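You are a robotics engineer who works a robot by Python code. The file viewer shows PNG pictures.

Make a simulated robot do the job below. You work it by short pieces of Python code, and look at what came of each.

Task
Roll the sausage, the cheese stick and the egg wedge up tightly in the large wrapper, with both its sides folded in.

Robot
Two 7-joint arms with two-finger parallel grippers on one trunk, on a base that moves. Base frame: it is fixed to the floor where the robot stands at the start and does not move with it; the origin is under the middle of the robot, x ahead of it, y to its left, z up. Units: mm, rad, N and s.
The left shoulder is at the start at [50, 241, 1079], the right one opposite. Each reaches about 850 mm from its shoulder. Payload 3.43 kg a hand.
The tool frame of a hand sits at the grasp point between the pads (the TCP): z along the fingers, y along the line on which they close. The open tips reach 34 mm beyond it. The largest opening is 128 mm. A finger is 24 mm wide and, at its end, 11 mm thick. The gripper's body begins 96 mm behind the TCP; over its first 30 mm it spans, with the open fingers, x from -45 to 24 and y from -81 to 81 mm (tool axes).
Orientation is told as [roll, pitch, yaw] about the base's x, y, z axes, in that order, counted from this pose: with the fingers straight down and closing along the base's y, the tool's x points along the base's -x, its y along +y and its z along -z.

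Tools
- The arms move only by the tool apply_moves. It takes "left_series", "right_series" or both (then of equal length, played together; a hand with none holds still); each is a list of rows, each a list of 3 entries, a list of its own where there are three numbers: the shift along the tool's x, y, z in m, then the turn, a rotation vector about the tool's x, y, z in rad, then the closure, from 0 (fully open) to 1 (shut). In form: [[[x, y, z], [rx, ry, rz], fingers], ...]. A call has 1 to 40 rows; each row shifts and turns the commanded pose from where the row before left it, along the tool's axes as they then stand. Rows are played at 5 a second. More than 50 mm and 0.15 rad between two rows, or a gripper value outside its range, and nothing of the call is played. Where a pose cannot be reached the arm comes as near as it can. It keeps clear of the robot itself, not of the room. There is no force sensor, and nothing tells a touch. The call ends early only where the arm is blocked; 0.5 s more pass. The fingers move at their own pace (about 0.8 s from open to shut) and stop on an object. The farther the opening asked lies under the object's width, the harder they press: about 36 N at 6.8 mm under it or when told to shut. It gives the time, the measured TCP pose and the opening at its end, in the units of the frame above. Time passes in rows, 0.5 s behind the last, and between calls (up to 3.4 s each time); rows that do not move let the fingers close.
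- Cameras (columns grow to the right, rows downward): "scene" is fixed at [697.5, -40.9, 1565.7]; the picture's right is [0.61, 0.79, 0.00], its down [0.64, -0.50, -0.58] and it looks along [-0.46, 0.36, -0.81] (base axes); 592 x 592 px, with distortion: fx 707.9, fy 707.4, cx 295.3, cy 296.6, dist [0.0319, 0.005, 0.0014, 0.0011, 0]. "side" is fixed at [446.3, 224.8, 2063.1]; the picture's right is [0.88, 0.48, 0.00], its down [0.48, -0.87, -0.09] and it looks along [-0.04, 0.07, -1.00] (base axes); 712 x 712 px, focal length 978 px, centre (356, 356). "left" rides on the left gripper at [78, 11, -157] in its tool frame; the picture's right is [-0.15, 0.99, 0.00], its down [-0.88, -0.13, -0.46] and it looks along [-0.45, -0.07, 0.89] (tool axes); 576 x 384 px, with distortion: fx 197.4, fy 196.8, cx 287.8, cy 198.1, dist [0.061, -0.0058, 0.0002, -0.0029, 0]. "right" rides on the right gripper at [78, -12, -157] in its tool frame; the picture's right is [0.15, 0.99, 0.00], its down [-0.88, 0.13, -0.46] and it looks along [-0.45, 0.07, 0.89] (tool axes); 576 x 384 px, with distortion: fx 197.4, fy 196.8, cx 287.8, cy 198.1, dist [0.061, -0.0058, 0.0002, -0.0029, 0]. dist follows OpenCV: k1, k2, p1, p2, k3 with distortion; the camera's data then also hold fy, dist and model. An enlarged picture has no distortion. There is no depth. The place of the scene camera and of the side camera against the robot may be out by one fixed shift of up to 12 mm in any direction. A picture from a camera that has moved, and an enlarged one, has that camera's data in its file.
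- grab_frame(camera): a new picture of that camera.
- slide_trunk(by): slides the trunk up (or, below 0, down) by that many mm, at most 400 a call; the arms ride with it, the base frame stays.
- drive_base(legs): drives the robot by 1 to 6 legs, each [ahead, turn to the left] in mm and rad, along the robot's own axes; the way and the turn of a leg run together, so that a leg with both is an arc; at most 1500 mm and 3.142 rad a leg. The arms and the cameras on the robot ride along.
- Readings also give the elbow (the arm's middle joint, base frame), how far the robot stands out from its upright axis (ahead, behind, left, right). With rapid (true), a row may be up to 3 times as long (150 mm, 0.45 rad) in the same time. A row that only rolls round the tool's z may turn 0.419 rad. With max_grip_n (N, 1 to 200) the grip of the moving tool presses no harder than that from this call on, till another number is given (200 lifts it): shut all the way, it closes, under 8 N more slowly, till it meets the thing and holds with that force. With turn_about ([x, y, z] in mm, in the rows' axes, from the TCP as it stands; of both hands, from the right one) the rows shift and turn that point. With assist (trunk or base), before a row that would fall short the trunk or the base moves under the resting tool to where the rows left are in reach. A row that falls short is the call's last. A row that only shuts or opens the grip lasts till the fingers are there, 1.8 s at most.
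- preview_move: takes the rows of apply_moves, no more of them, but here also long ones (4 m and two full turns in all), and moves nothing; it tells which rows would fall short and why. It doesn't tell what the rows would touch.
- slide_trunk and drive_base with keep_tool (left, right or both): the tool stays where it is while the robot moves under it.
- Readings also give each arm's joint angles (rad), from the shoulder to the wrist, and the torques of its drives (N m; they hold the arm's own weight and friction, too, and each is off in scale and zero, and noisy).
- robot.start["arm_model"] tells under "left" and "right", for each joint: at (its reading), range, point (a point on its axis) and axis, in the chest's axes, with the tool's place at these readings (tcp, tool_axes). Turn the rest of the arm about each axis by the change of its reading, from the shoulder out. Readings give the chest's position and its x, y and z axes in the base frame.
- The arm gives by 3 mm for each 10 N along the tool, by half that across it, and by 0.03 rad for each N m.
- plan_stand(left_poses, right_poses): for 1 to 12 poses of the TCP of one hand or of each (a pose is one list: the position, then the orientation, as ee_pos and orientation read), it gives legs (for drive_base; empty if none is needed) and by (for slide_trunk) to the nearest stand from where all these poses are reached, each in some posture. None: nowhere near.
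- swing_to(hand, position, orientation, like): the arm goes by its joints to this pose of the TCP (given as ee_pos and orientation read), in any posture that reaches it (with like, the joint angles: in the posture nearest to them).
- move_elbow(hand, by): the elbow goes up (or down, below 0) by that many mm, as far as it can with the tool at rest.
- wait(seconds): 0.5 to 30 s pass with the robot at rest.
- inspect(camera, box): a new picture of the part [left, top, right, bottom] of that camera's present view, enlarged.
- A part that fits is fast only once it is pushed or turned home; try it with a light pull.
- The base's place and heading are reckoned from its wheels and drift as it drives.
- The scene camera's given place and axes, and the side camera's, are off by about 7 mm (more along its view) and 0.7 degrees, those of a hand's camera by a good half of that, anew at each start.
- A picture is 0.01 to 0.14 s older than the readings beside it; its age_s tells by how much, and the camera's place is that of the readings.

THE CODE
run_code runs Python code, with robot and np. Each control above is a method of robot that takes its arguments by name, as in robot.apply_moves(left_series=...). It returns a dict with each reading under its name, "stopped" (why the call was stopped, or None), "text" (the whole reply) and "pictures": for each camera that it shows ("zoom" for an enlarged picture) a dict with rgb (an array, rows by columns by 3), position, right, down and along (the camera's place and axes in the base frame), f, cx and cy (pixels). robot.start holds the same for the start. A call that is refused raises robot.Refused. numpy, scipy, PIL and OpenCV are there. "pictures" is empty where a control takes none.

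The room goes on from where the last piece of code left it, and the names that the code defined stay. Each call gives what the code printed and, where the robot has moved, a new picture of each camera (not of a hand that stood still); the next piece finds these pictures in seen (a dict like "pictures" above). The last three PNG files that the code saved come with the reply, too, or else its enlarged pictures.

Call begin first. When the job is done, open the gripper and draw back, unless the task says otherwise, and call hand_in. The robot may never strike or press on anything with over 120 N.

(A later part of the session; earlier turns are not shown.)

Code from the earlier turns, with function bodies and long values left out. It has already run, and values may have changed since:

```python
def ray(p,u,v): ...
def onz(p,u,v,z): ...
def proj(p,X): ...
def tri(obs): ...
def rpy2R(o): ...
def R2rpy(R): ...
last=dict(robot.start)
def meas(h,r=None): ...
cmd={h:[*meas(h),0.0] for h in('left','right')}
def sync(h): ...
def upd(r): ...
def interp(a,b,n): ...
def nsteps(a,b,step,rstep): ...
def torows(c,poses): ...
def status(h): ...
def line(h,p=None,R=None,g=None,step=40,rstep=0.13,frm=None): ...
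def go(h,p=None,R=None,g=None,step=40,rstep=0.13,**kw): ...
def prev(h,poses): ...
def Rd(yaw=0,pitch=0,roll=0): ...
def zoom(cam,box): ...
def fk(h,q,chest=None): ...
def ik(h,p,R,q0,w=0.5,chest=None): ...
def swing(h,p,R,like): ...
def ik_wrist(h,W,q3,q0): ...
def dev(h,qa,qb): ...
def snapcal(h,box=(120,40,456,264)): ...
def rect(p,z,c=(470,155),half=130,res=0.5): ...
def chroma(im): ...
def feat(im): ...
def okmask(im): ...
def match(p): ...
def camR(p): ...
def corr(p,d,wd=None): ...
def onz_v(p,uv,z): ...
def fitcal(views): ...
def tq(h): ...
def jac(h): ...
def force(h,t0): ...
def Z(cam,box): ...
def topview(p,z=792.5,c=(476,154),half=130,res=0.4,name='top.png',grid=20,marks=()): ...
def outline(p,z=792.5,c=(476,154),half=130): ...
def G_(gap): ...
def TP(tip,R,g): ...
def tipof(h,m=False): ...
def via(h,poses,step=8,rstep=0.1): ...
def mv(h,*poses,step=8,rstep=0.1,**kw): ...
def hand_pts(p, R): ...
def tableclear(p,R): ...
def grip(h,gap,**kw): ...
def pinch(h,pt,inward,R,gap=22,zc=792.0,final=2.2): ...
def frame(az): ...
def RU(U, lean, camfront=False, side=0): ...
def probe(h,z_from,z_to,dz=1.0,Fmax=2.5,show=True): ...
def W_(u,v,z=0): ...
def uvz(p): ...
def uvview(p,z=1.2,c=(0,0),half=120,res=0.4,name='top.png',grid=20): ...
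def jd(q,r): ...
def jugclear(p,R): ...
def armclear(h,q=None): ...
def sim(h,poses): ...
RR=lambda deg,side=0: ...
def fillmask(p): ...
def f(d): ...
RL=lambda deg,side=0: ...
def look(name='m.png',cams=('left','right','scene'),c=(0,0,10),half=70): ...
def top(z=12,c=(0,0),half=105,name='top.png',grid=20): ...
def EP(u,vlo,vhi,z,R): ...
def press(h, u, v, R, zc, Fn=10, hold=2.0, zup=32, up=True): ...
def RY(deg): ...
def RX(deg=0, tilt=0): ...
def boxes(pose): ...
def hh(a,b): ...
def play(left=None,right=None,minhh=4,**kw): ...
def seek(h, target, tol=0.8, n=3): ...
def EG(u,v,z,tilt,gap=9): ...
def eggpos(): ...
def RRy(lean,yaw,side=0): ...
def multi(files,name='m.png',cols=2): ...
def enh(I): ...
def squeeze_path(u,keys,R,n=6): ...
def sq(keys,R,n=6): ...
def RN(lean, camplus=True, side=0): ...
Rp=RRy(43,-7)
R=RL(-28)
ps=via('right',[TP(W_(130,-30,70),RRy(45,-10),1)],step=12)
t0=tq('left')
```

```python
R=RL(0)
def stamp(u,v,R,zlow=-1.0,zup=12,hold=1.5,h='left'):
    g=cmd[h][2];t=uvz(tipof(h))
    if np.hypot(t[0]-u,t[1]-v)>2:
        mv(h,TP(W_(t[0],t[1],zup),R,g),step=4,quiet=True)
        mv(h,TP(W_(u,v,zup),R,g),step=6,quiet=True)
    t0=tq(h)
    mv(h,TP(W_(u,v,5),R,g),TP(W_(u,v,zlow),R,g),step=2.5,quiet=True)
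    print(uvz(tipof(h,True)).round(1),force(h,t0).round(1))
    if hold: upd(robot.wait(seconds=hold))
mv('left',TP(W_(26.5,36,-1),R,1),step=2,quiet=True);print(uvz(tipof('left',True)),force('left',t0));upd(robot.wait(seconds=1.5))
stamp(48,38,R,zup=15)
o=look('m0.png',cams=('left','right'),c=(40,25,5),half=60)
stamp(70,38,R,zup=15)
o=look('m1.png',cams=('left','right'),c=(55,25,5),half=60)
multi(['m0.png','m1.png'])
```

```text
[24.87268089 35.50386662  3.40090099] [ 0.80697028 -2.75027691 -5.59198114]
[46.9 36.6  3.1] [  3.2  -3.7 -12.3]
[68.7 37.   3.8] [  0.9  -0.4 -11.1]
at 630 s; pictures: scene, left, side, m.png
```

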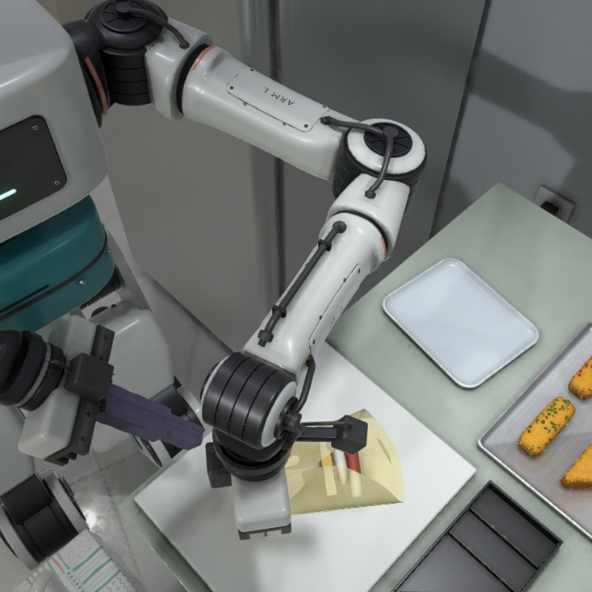

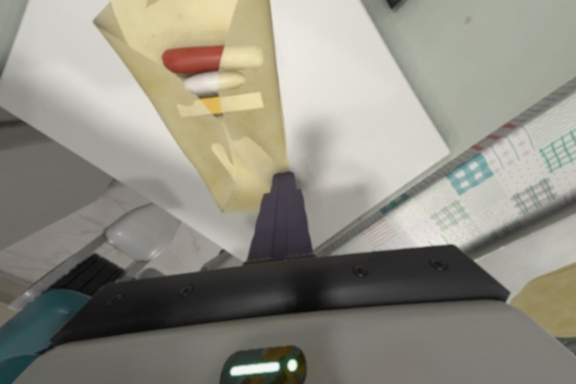

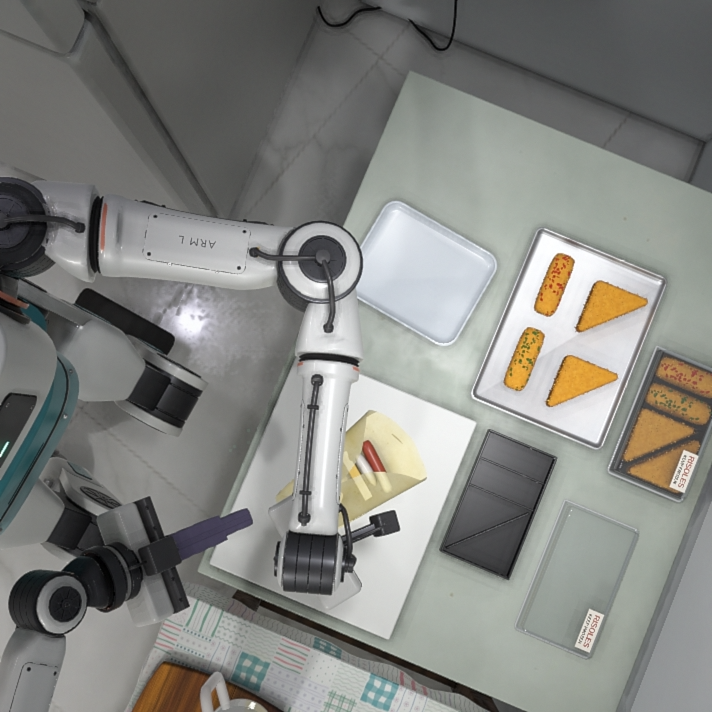

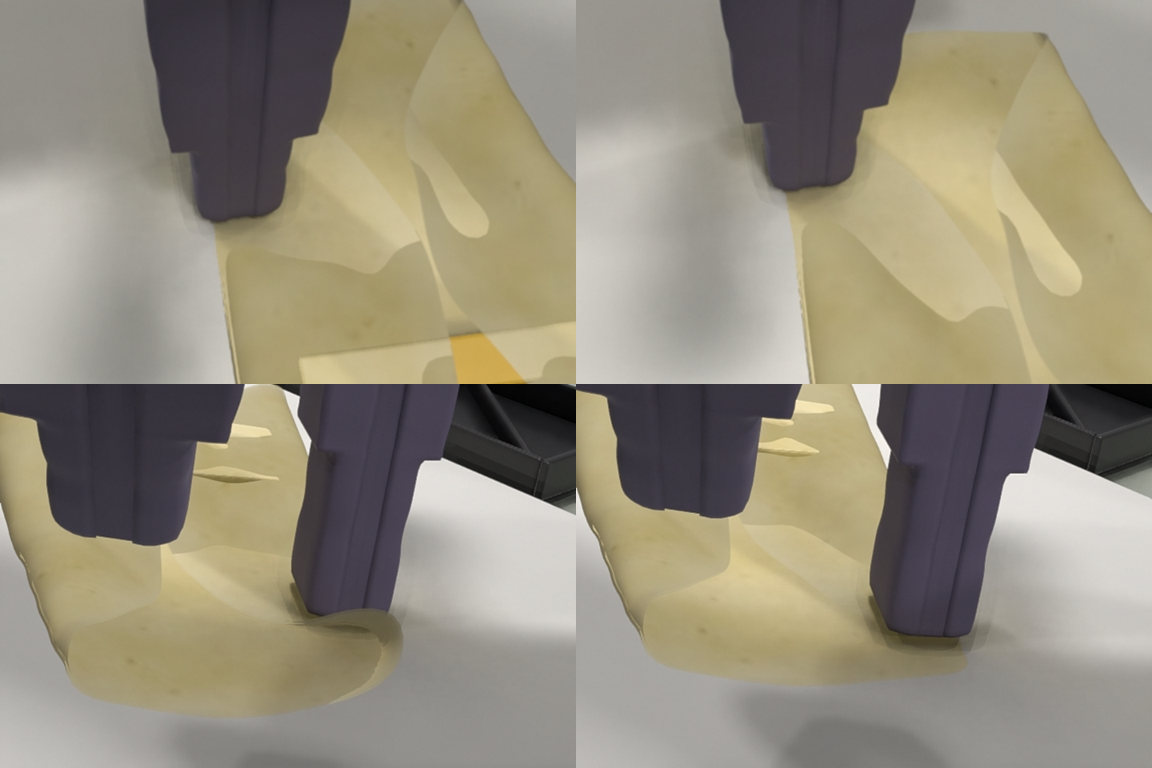

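```python
mv('left',TP(W_(66,36,18),R,1),step=3,quiet=True)
o=look('m0.png',cams=('left','right'),c=(45,20,5),half=70)
mv('left',TP(W_(50,36,32),R,1),step=4,quiet=True)
upd(robot.wait(seconds=1.5))
o=look('m1.png',cams=('left','right'),c=(30,15,5),half=80)
multi(['m0.png','m1.png'])
mv('left',TP(W_(-105,0,60),RL(-35),1),step=15,quiet=True)
top(z=6,c=(0,0),half=115,name='top.png')
```

```text
at 637 s; pictures: scene, left, side, m.png, top.png
```

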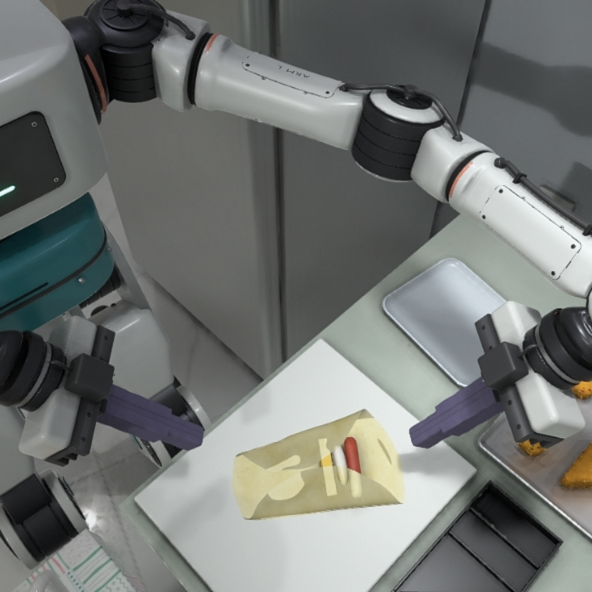

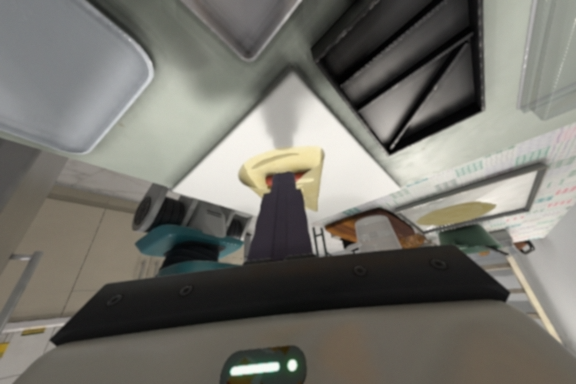

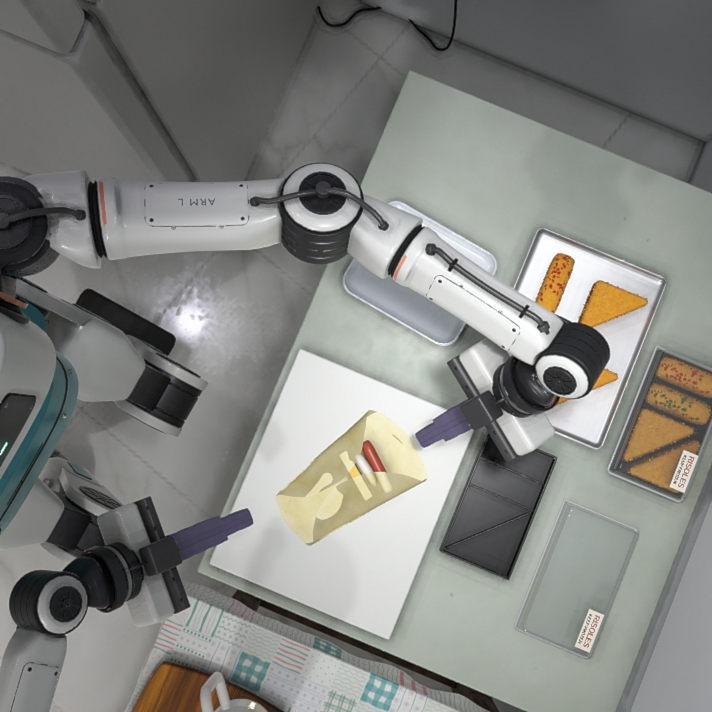

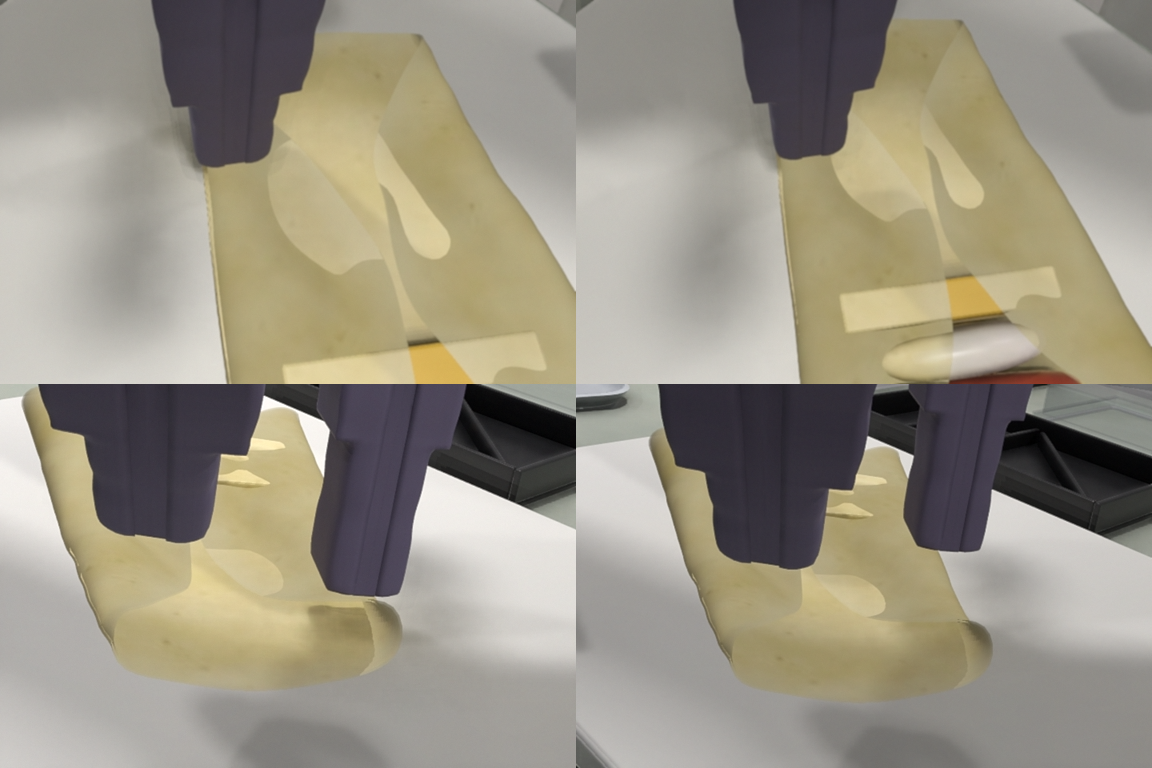

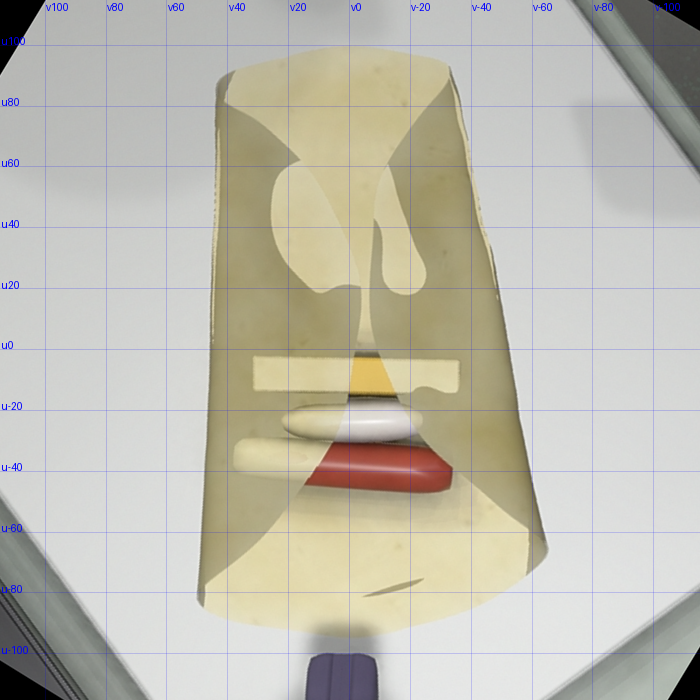

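```python
R=RL(0)
mv('left',TP(W_(21,-64,40),R,1),step=14,quiet=True)
mv('left',TP(W_(21,-64,3.5),R,1),step=5,quiet=True)
print(uvz(tipof('left',True)))
mv('left',TP(W_(21,-59,3.5),R,1),TP(W_(21,-52,9.5),R,1),TP(W_(21,-45,12.5),R,1),TP(W_(21,-39,11.5),R,1),step=2.2,quiet=True)
print(uvz(tipof('left',True)))
o=look('m0.png',cams=('left','right'),c=(10,-20,5),half=70)
t0=tq('left')
mv('left',TP(W_(21,-37,7),R,1),TP(W_(21,-36,-1),R,1),step=2.2,quiet=True)
print(uvz(tipof('left',True)),force('left',t0));upd(robot.wait(seconds=2))
o=look('m1.png',cams=('left','right'),c=(0,-20,5),half=80)
multi(['m0.png','m1.png'])
```

```text
[ 18.57532912 -63.73368085   0.400034  ]
[ 18.75014377 -38.02626271   9.600221  ]
[ 19.23232391 -35.84064595   2.10110499] [ 0.07564704 -0.50886374 -8.73004582]
at 650 s; pictures: scene, left, side, m.png
```

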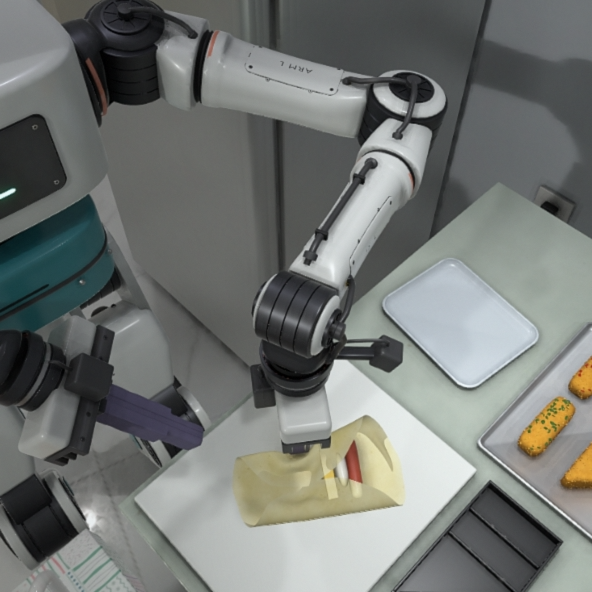

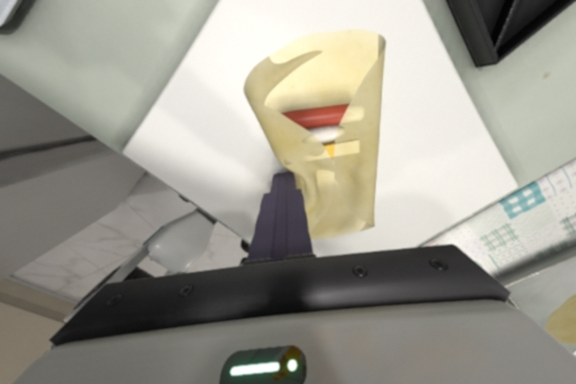

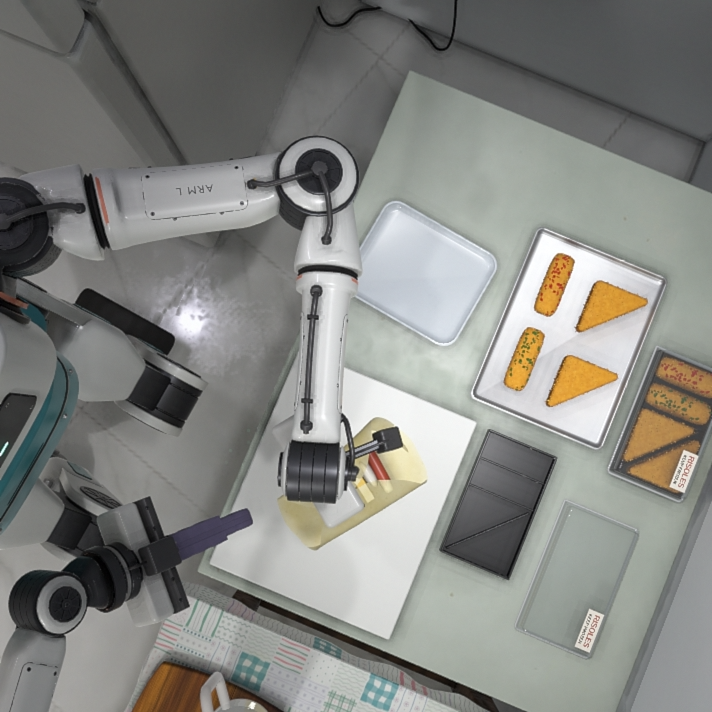

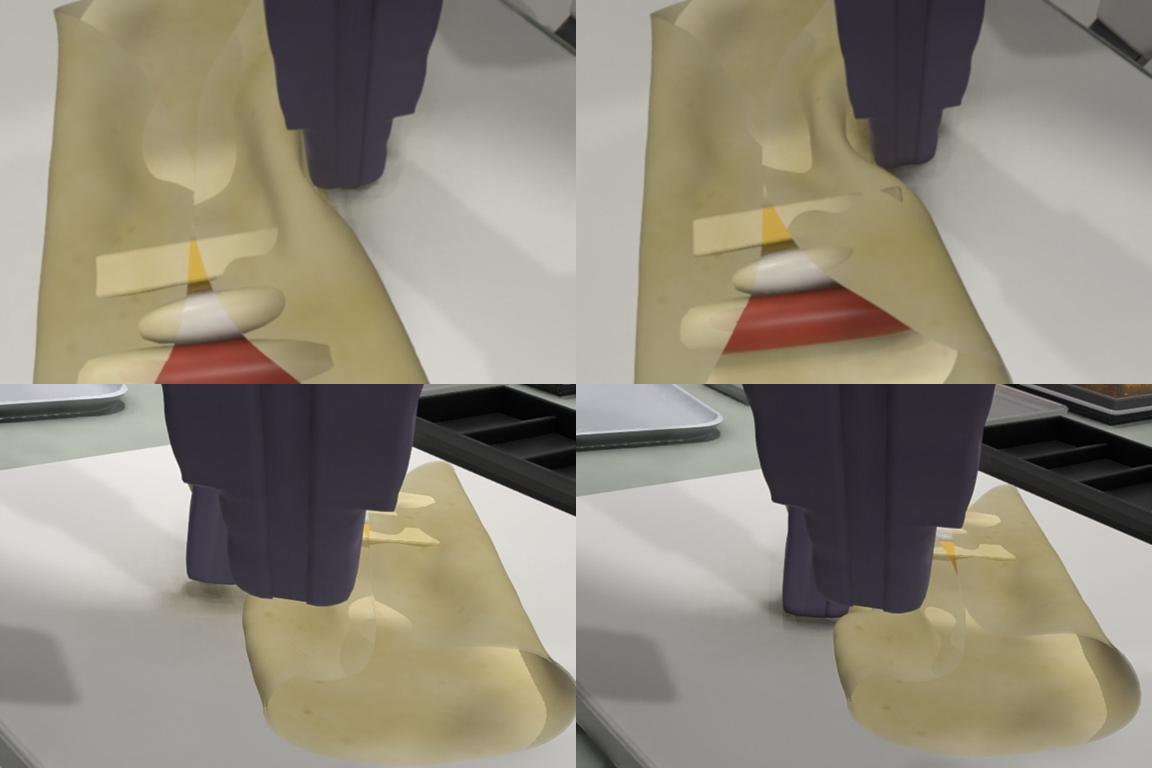

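```python
mv('left',TP(W_(21,-36,30),R,1),step=4,quiet=True)
mv('left',TP(W_(-105,0,60),RL(-35),G_(100)),step=15,quiet=True)
top(z=6,c=(0,0),half=115,name='top.png')
o=look('m.png',c=(-10,0,10),half=90)
```

```text
at 654 s; pictures: scene, left, side, top.png, m.png
```

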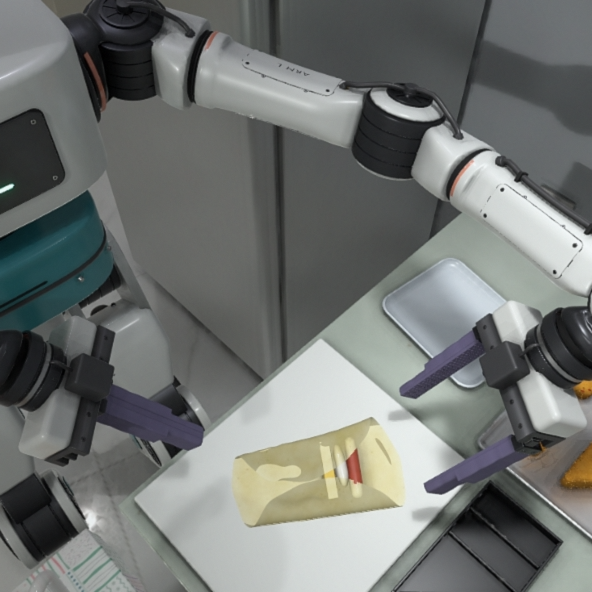

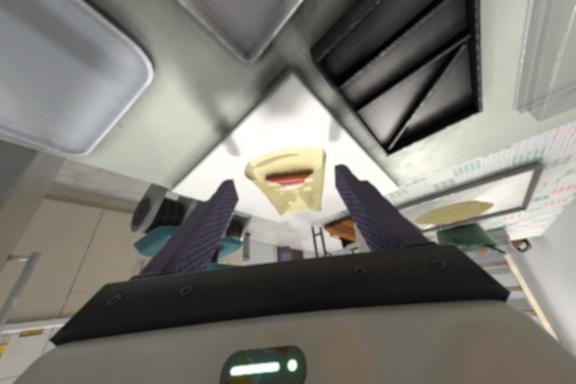

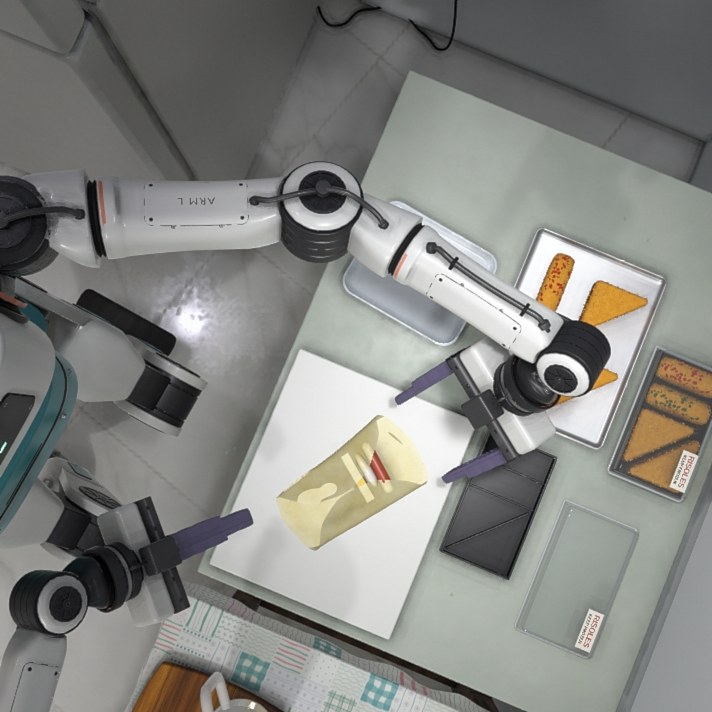

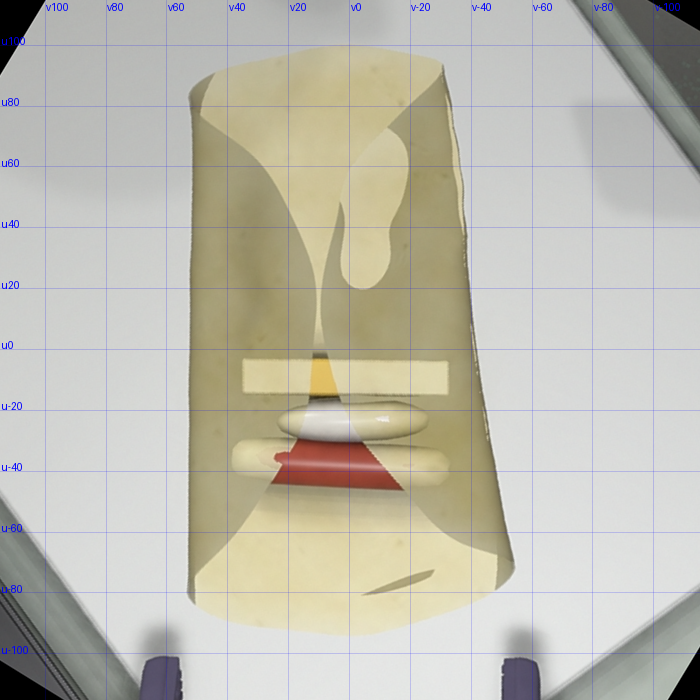

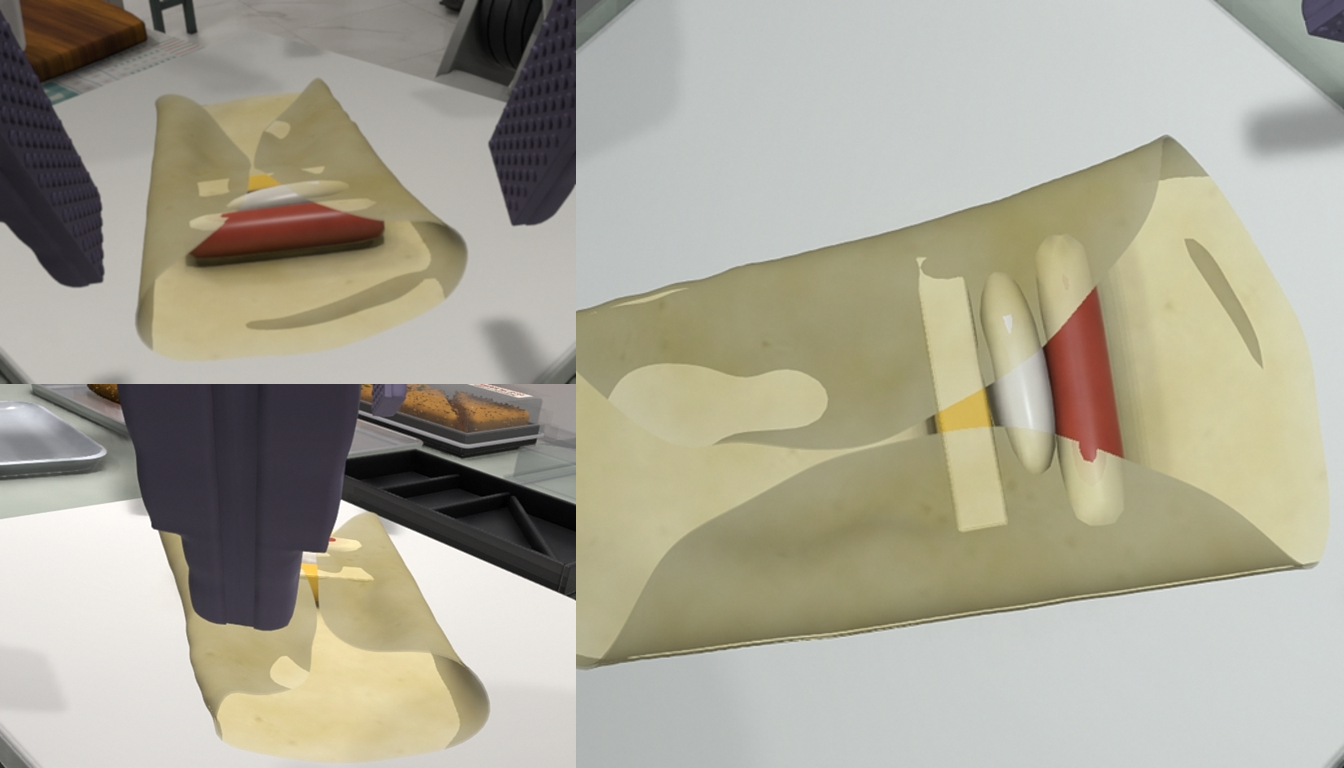

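```python
R=RL(0)
mv('left',TP(W_(20,45,45),R,1),step=14,quiet=True);grip('left',0)
mv('left',TP(W_(20,45,20),R,1),step=5,quiet=True)
mv('left',TP(W_(20,44,9.5),R,1),step=2.5,quiet=True)
print(uvz(tipof('left',True)))
o=look('m0.png',cams=('left','right'),c=(10,15,8),half=60)
mv('left',TP(W_(20,31,9.5),R,1),step=2,quiet=True)
print(uvz(tipof('left',True)))
o=look('m1.png',cams=('left','right'),c=(10,15,8),half=60)
multi(['m0.png','m1.png'])
```

```text
left gap 0.2
[19.3482912  43.38422011  6.90034   ]
[18.47629266 30.32854309  8.000425  ]
at 661 s; pictures: scene, left, side, m.png
```

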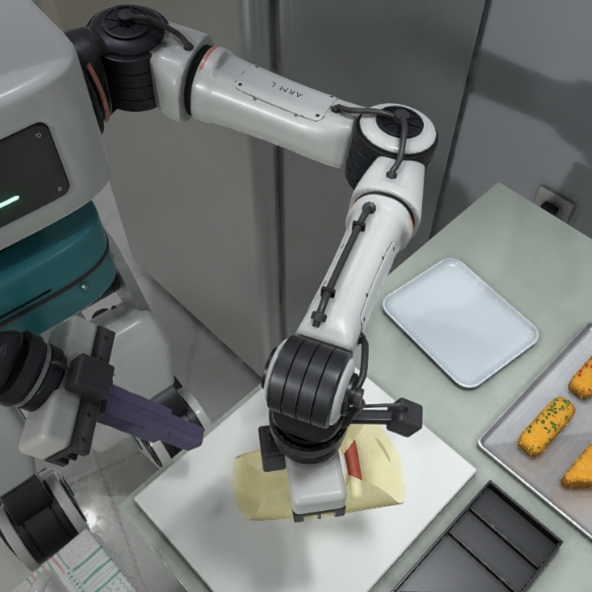

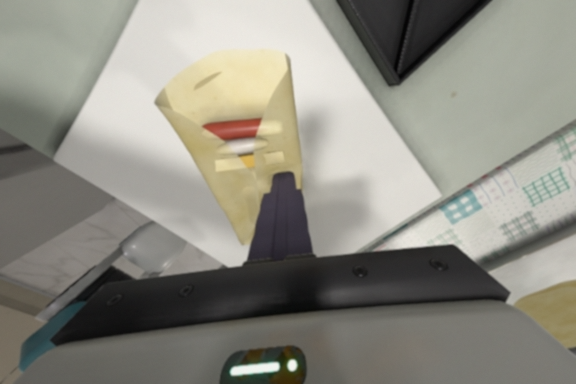

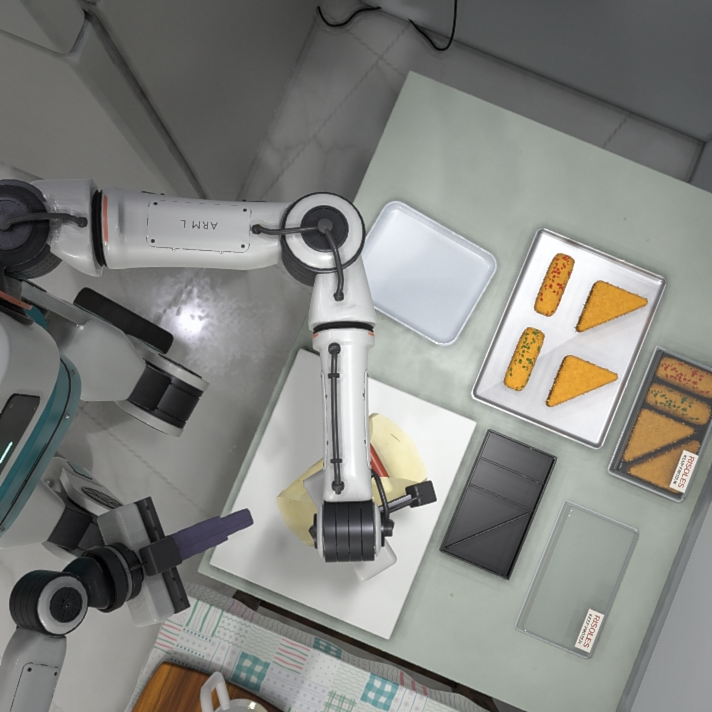

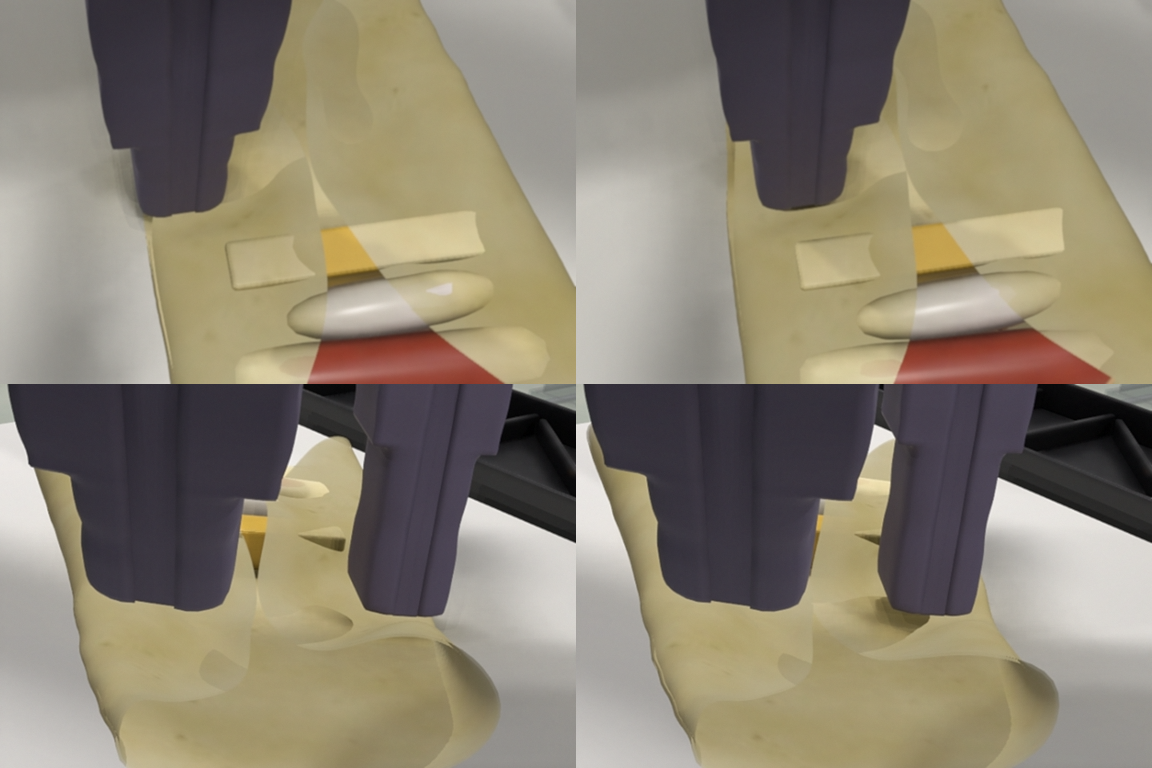

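```python
mv('left',TP(W_(20,31,19),R,1),TP(W_(24,41,19),R,1),step=4,quiet=True)
stamp(24,41,R,zup=19,hold=1.5)
mv('left',TP(W_(24,41,30),R,1),step=4,quiet=True)
mv('left',TP(W_(-105,0,60),RL(-35),G_(100)),step=15,quiet=True)
top(z=6,c=(0,0),half=115,name='top.png')
o=look('m.png',c=(-10,0,10),half=90)
```

```text
[21.8 41.6  3.3] [ 1.9 -2.4 -9.2]
at 671 s; pictures: scene, left, side, top.png, m.png
```

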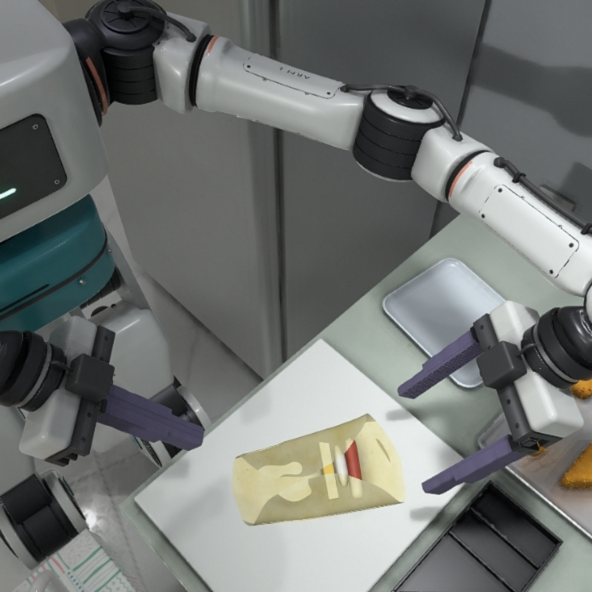

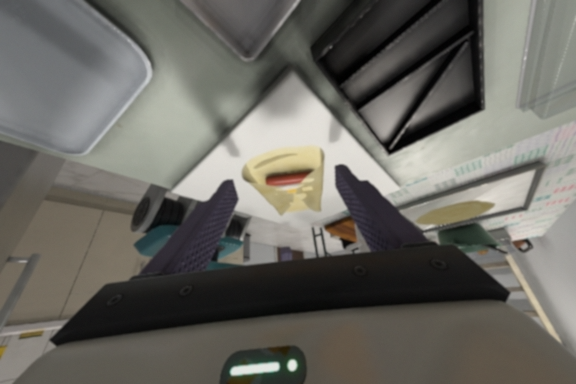

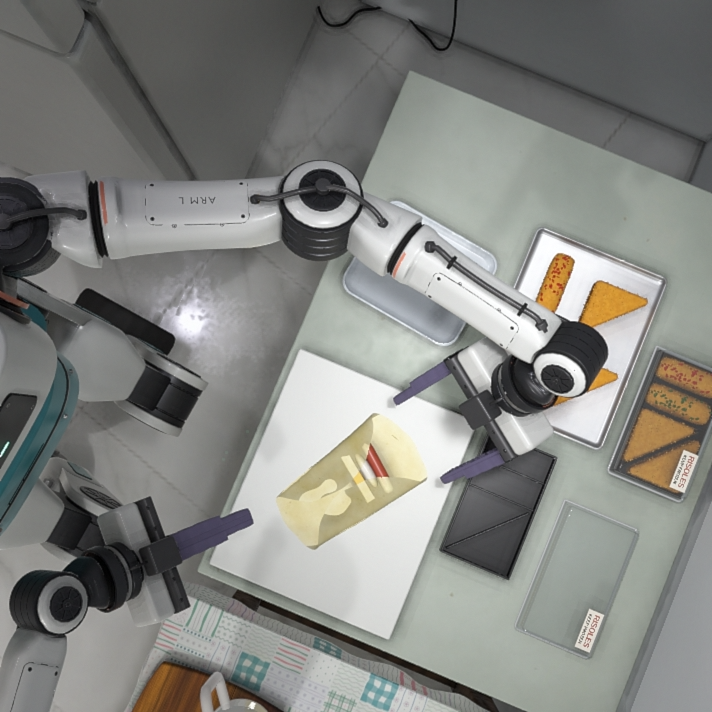

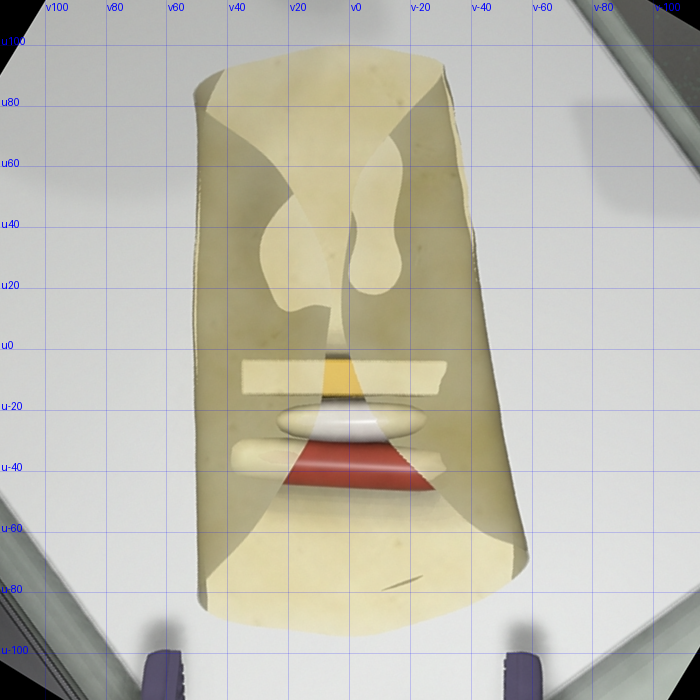

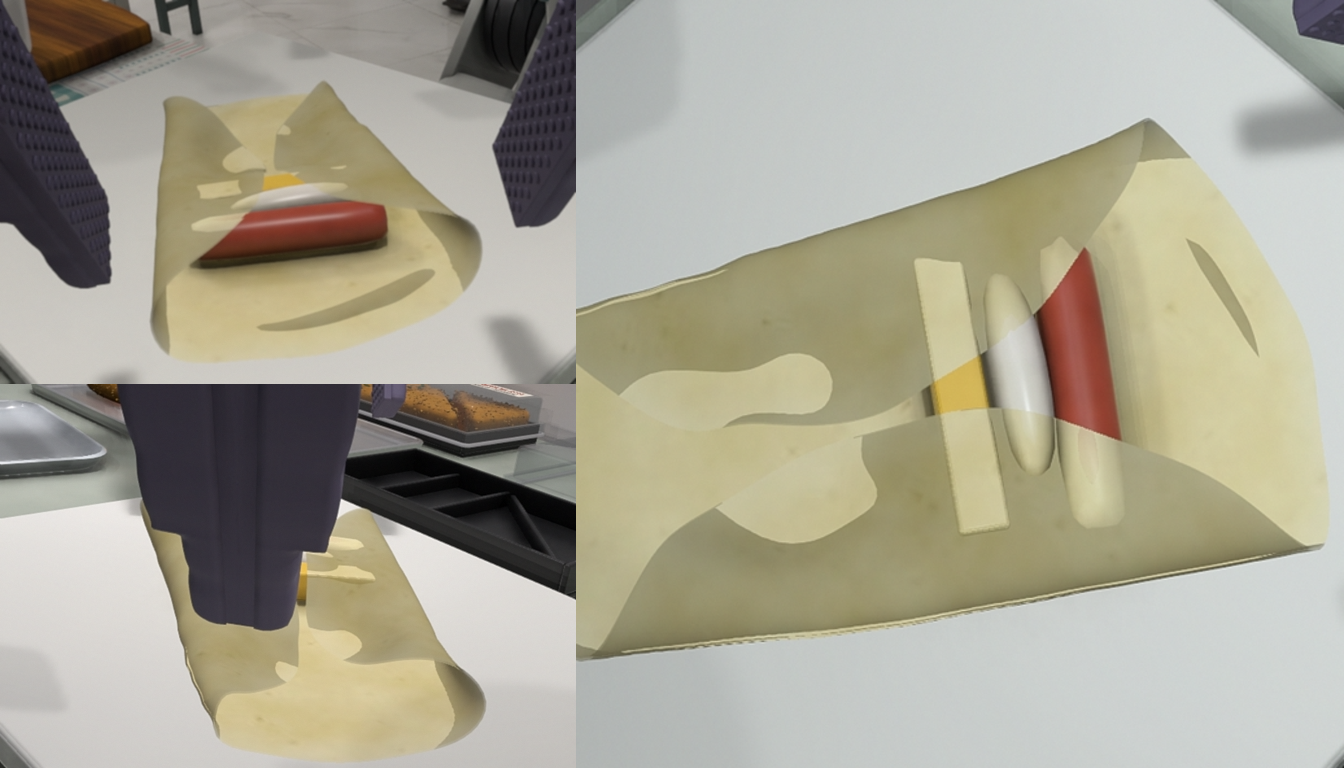

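```python
PL=TP(W_(-150,0,60),RL(-40),G_(30))
print('left park',sim('left',via('left',[PL])))
for lean in (10,0,-10,-20,-30,-40):
    ps=via('right',[EP(-38,-58,56,50,RRy(lean,0)),EP(-38,-58,56,8,RRy(lean,0))],step=15)
    print(lean,sim('right',ps),round(hh(ps[-1],PL)),round(hh(ps[-4],PL)))
am=robot.start['arm_model']['right']
print([j['range'] for j in am['joints']] if isinstance(am,dict) and 'joints' in am else am)
```

```text
left park (396, array([ 1.55,  0.41, -1.79,  0.13,  2.31, -1.99, -2.27]), 12.3, array([ 341.,  347., 1071.]))
10 (82, array([ 1.57, -0.38, -1.63,  0.81, -1.57,  1.34, -2.98]), 9.5, array([ 330., -109., 1079.])) 63 55
0 (81, array([ 1.55, -0.38, -1.59,  0.8 , -1.61,  1.47, -2.98]), 43.5, array([ 330., -107., 1075.])) 36 26
-10 (81, array([ 1.55, -0.38, -1.58,  0.8 , -1.6 ,  1.57, -2.98]), 80.1, array([ 329., -107., 1074.])) 23 0
-20 (79, array([ 1.54, -0.38, -1.57,  0.79, -1.59,  1.67, -2.98]), 116.8, array([ 329., -107., 1072.])) 0 0
-30 (76, array([ 1.53, -0.38, -1.57,  0.79, -1.58,  1.76, -2.98]), 153.1, array([ 329., -107., 1069.])) 0 0
-40 (71, array([ 1.51, -0.38, -1.57,  0.78, -1.58,  1.86, -2.98]), 188.7, array([ 329., -107., 1063.])) 0 0
{'at': [1.74812, 0.03246, -1.12521, 1.76366, -1.29015, 1.96873, -1.31301], 'range': [[-1.15192, 2.96706], [-0.40143, 2.56563], [-2.56563, 2.56563], [0.03491, 2.51327], [-2.86234, 2.86234], [-2.00713, 2.00713], [-3.00197, 3.00197]], 'point': [[50.0, -176.7, 0.0], [50.0, -241.1, 0.0], [141.5, -244.2, 16.4], [354.0, -233.2, 63.3], [350.6, -144.8, 105.6], [302.7, 37.1, 184.6], [302.7, 37.1, 129.6]], 'axis': [[0.0, -1.0, 0.0], [0.1765, 0.0, -0.9843], [0.9838, -0.0325, 0.1764], [-0.173, -0.4307, 0.8858], [-0.2349, 0.8914, 0.3876], [-0.967, -0.2548, 0.0], [0.0, 0.0, -1.0]], 'slides': [False, False, False, False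, False, False, False], 'tcp': [302.7, 37.1, -51.4], 'tool_axes': [[-1.0, 0.0002, 0.0], [0.0002, 1.0, 0.0], [0.0, 0.0, -1.0]]}
at 671 s; pictures: none, as the robot has not moved
```

```python
for lean in (25,20,15,10,5,0):
    ps=via('right',[EP(-38,-58,56,50,RRy(lean,0)),EP(-38,-58,56,8,RRy(lean,0))],step=20)
    print(lean,sim('right',ps),prev('right',ps)[:420].replace('\n',' '))
print(last['right_joint angles'])
```

```text
25 (69, array([ 1.62, -0.14, -1.76,  1.22, -1.61,  0.99, -2.78]), 0.0, array([ 353., -177., 1092.])) every row is in reach
20 (76, array([ 1.61, -0.22, -1.74,  1.08, -1.54,  1.1 , -2.87]), 0.0, array([ 347., -154., 1091.])) every row is in reach
15 (81, array([ 1.61, -0.31, -1.72,  0.92, -1.49,  1.21, -2.96]), 0.0, array([ 338., -128., 1089.])) every row is in reach
10 (82, array([ 1.57, -0.38, -1.64,  0.81, -1.57,  1.34, -2.98]), 9.5, array([ 330., -109., 1079.])) right hand would fall short: row 10 (row 10: the arm would meet the robot's body; short by 15.0 mm and 0.052 rad; no clear posture reaches the last pose from here; it does with the base 100.0 mm ahead and 0.0 to the left; it does with the tool turned by [0.244, 0.07, 0.035] rad about the base axes; with assist the robot looks for a place from which the rows are in reach)
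5 (81, array([ 1.55, -0.38, -1.6 ,  0.8 , -1.6 ,  1.41, -2.98]), 25.6, array([ 330., -107., 1075.])) right hand would fall short: row 9, 10 (row 9: the arm would meet the robot's body; short by 7.0 mm and 0.035 rad; no clear posture reaches the last pose from here; it does with the tool turned by [0.227, -0.14, 0.0] rad about the base axes; with assist the robot looks for a place from which the rows are in reach)
0 (81, array([ 1.55, -0.38, -1.59,  0.8 , -1.61,  1.47, -2.98]), 43.5, array([ 330., -107., 1075.])) right hand would fall short: row 9, 10, 12, 13 (row 9: the arm would meet the robot's body; short by 19.0 mm and 0.07 rad; no clear posture reaches the last pose from here; it does with the tool turned by [0.454, -0.262, 0.0] rad about the base axes; with assist the robot looks for a place from which the rows are in reach)
[1.751, 0.426, -1.845, 2.342, -2.384, 1.007, -1.782]
at 671 s; pictures: scene, side
```

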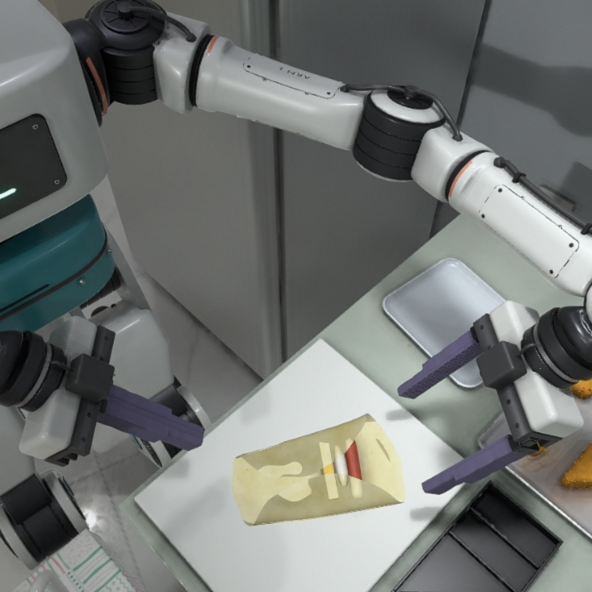

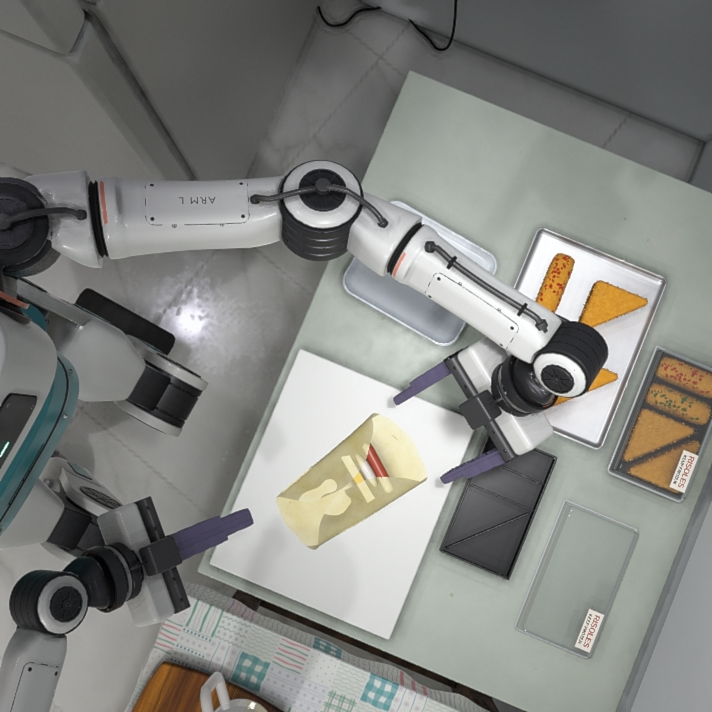

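```python
def GP(u,v,z,R,gap,d=2.5): return TP(W_(u,v,z)+d*R[:,2],R,G_(gap))
PL=TP(W_(-125,0,40),RL(-30),G_(30))
mv('left',PL,step=10,quiet=True)
R=RRy(20,0)
ps=via('right',[EP(60,-60,58,60,RRy(40,0)),EP(-38,-60,58,40,R)],step=14)
print(sim('right',ps),hh(ps[-1],PL))
play(right=ps,quiet=True);grip('right',118)
mv('right',EP(-38,-60,58,24,R),step=6,quiet=True)
print(uvz(tipof('right',True)))
o=look('m.png',c=(-35,0,10),half=80)
```

```text
(89, array([ 1.71, -0.22, -1.75,  1.09, -1.44,  1.11, -2.88]), 0.0, array([ 345., -154., 1118.])) 25.154814935926193
right gap 117.8
[-37.66560141  -0.06658627  24.28477251]
at 677 s; pictures: scene, right, left, side, m.png
```

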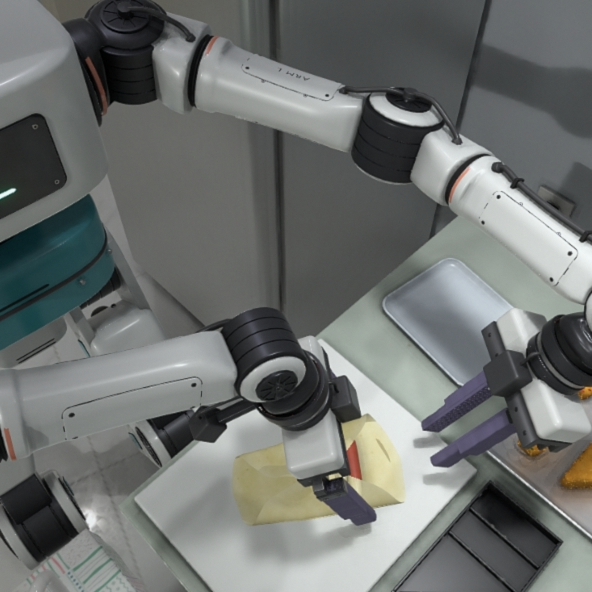

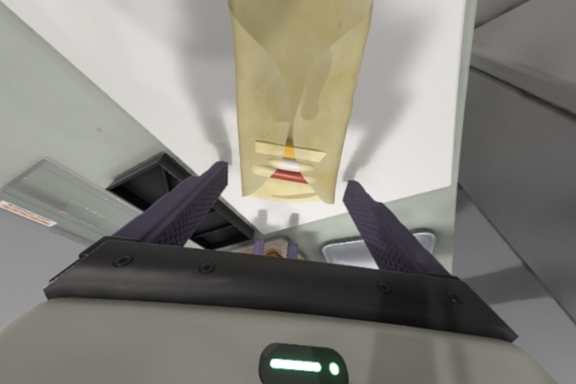

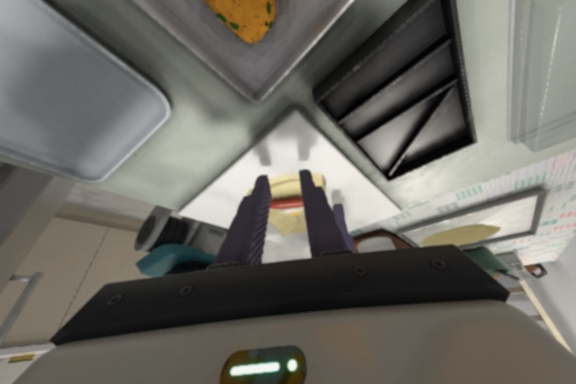

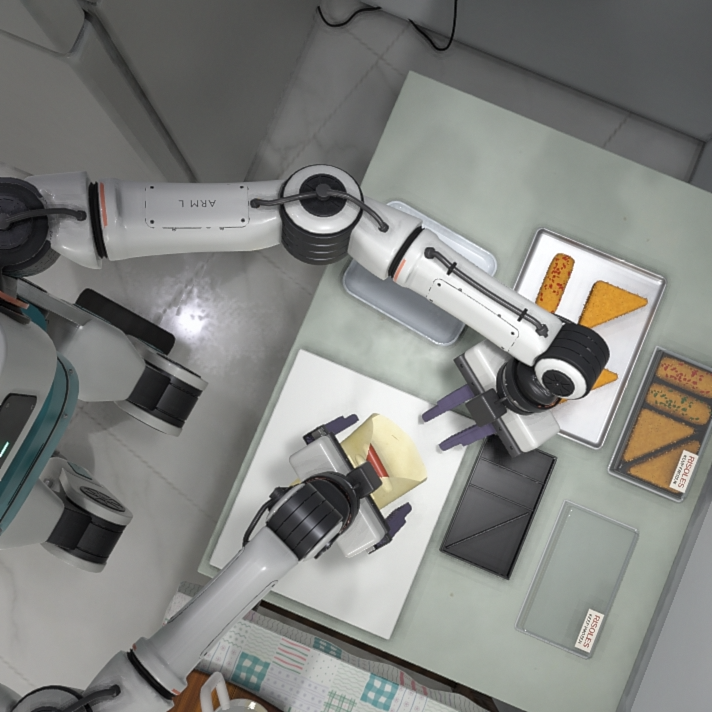

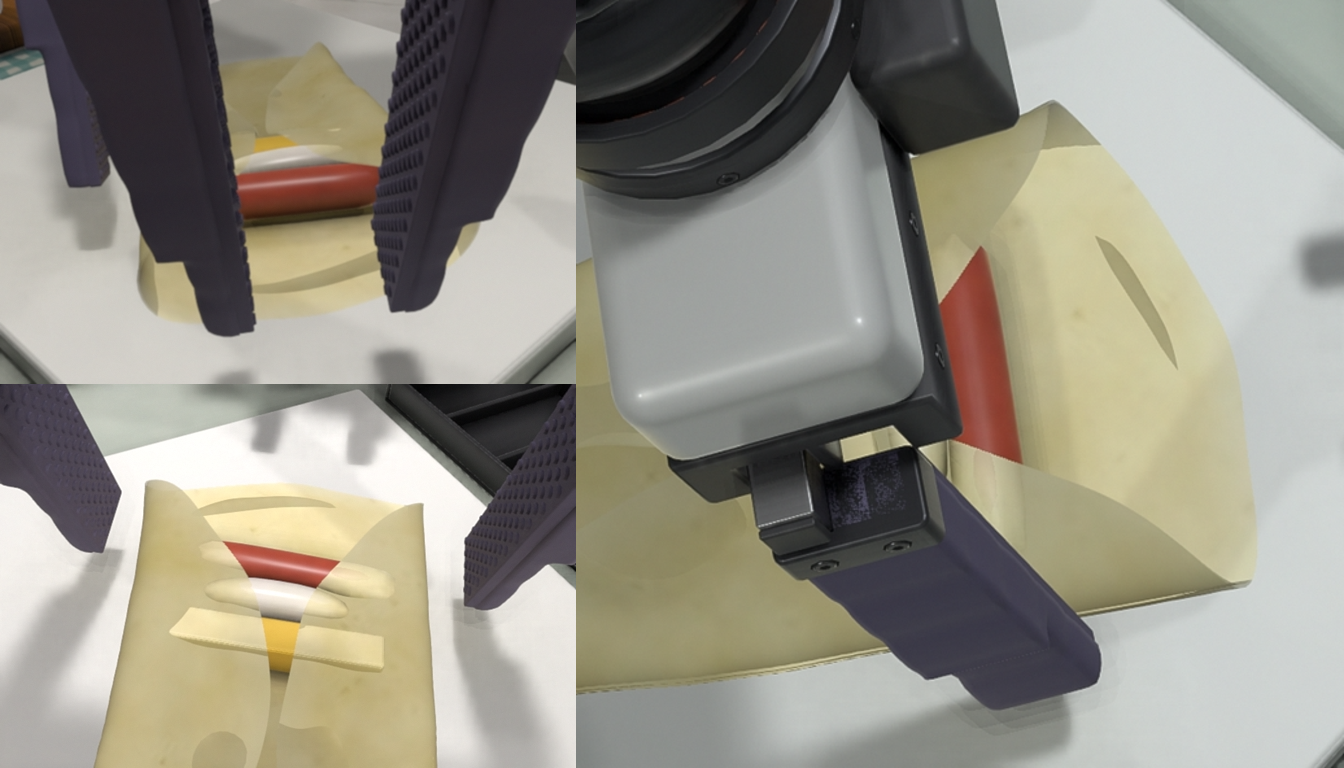

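```python
mv('right',EP(-38,-60,58,5.5,R),step=4,quiet=True)
print(uvz(tipof('right',True)))
play(right=sq([(-38,-60,58,5.5),(-38,-54,51.5,5.5)],R,2)+sq([(-38,-54,51.5,5.5),(-38,-38,43,8.5)],R,8),quiet=True)
print(uvz(tipof('right',True)),last['right_finger_gap'])
play(right=[EP(-38,-32.5,37.5,8,R)]*7,max_grip_n=6,quiet=True)
print(uvz(tipof('right',True)),last['right_finger_gap'])
o=look('m.png',c=(-35,0,10),half=70)
```

```text
[-37.63987124  -1.31982316   5.17306611]
[-37.71761015   2.19254606   8.77301822] 80.5
[-37.27487126   2.95755883   7.57301822] 73.8
at 685 s; pictures: scene, right, side, m.png
```

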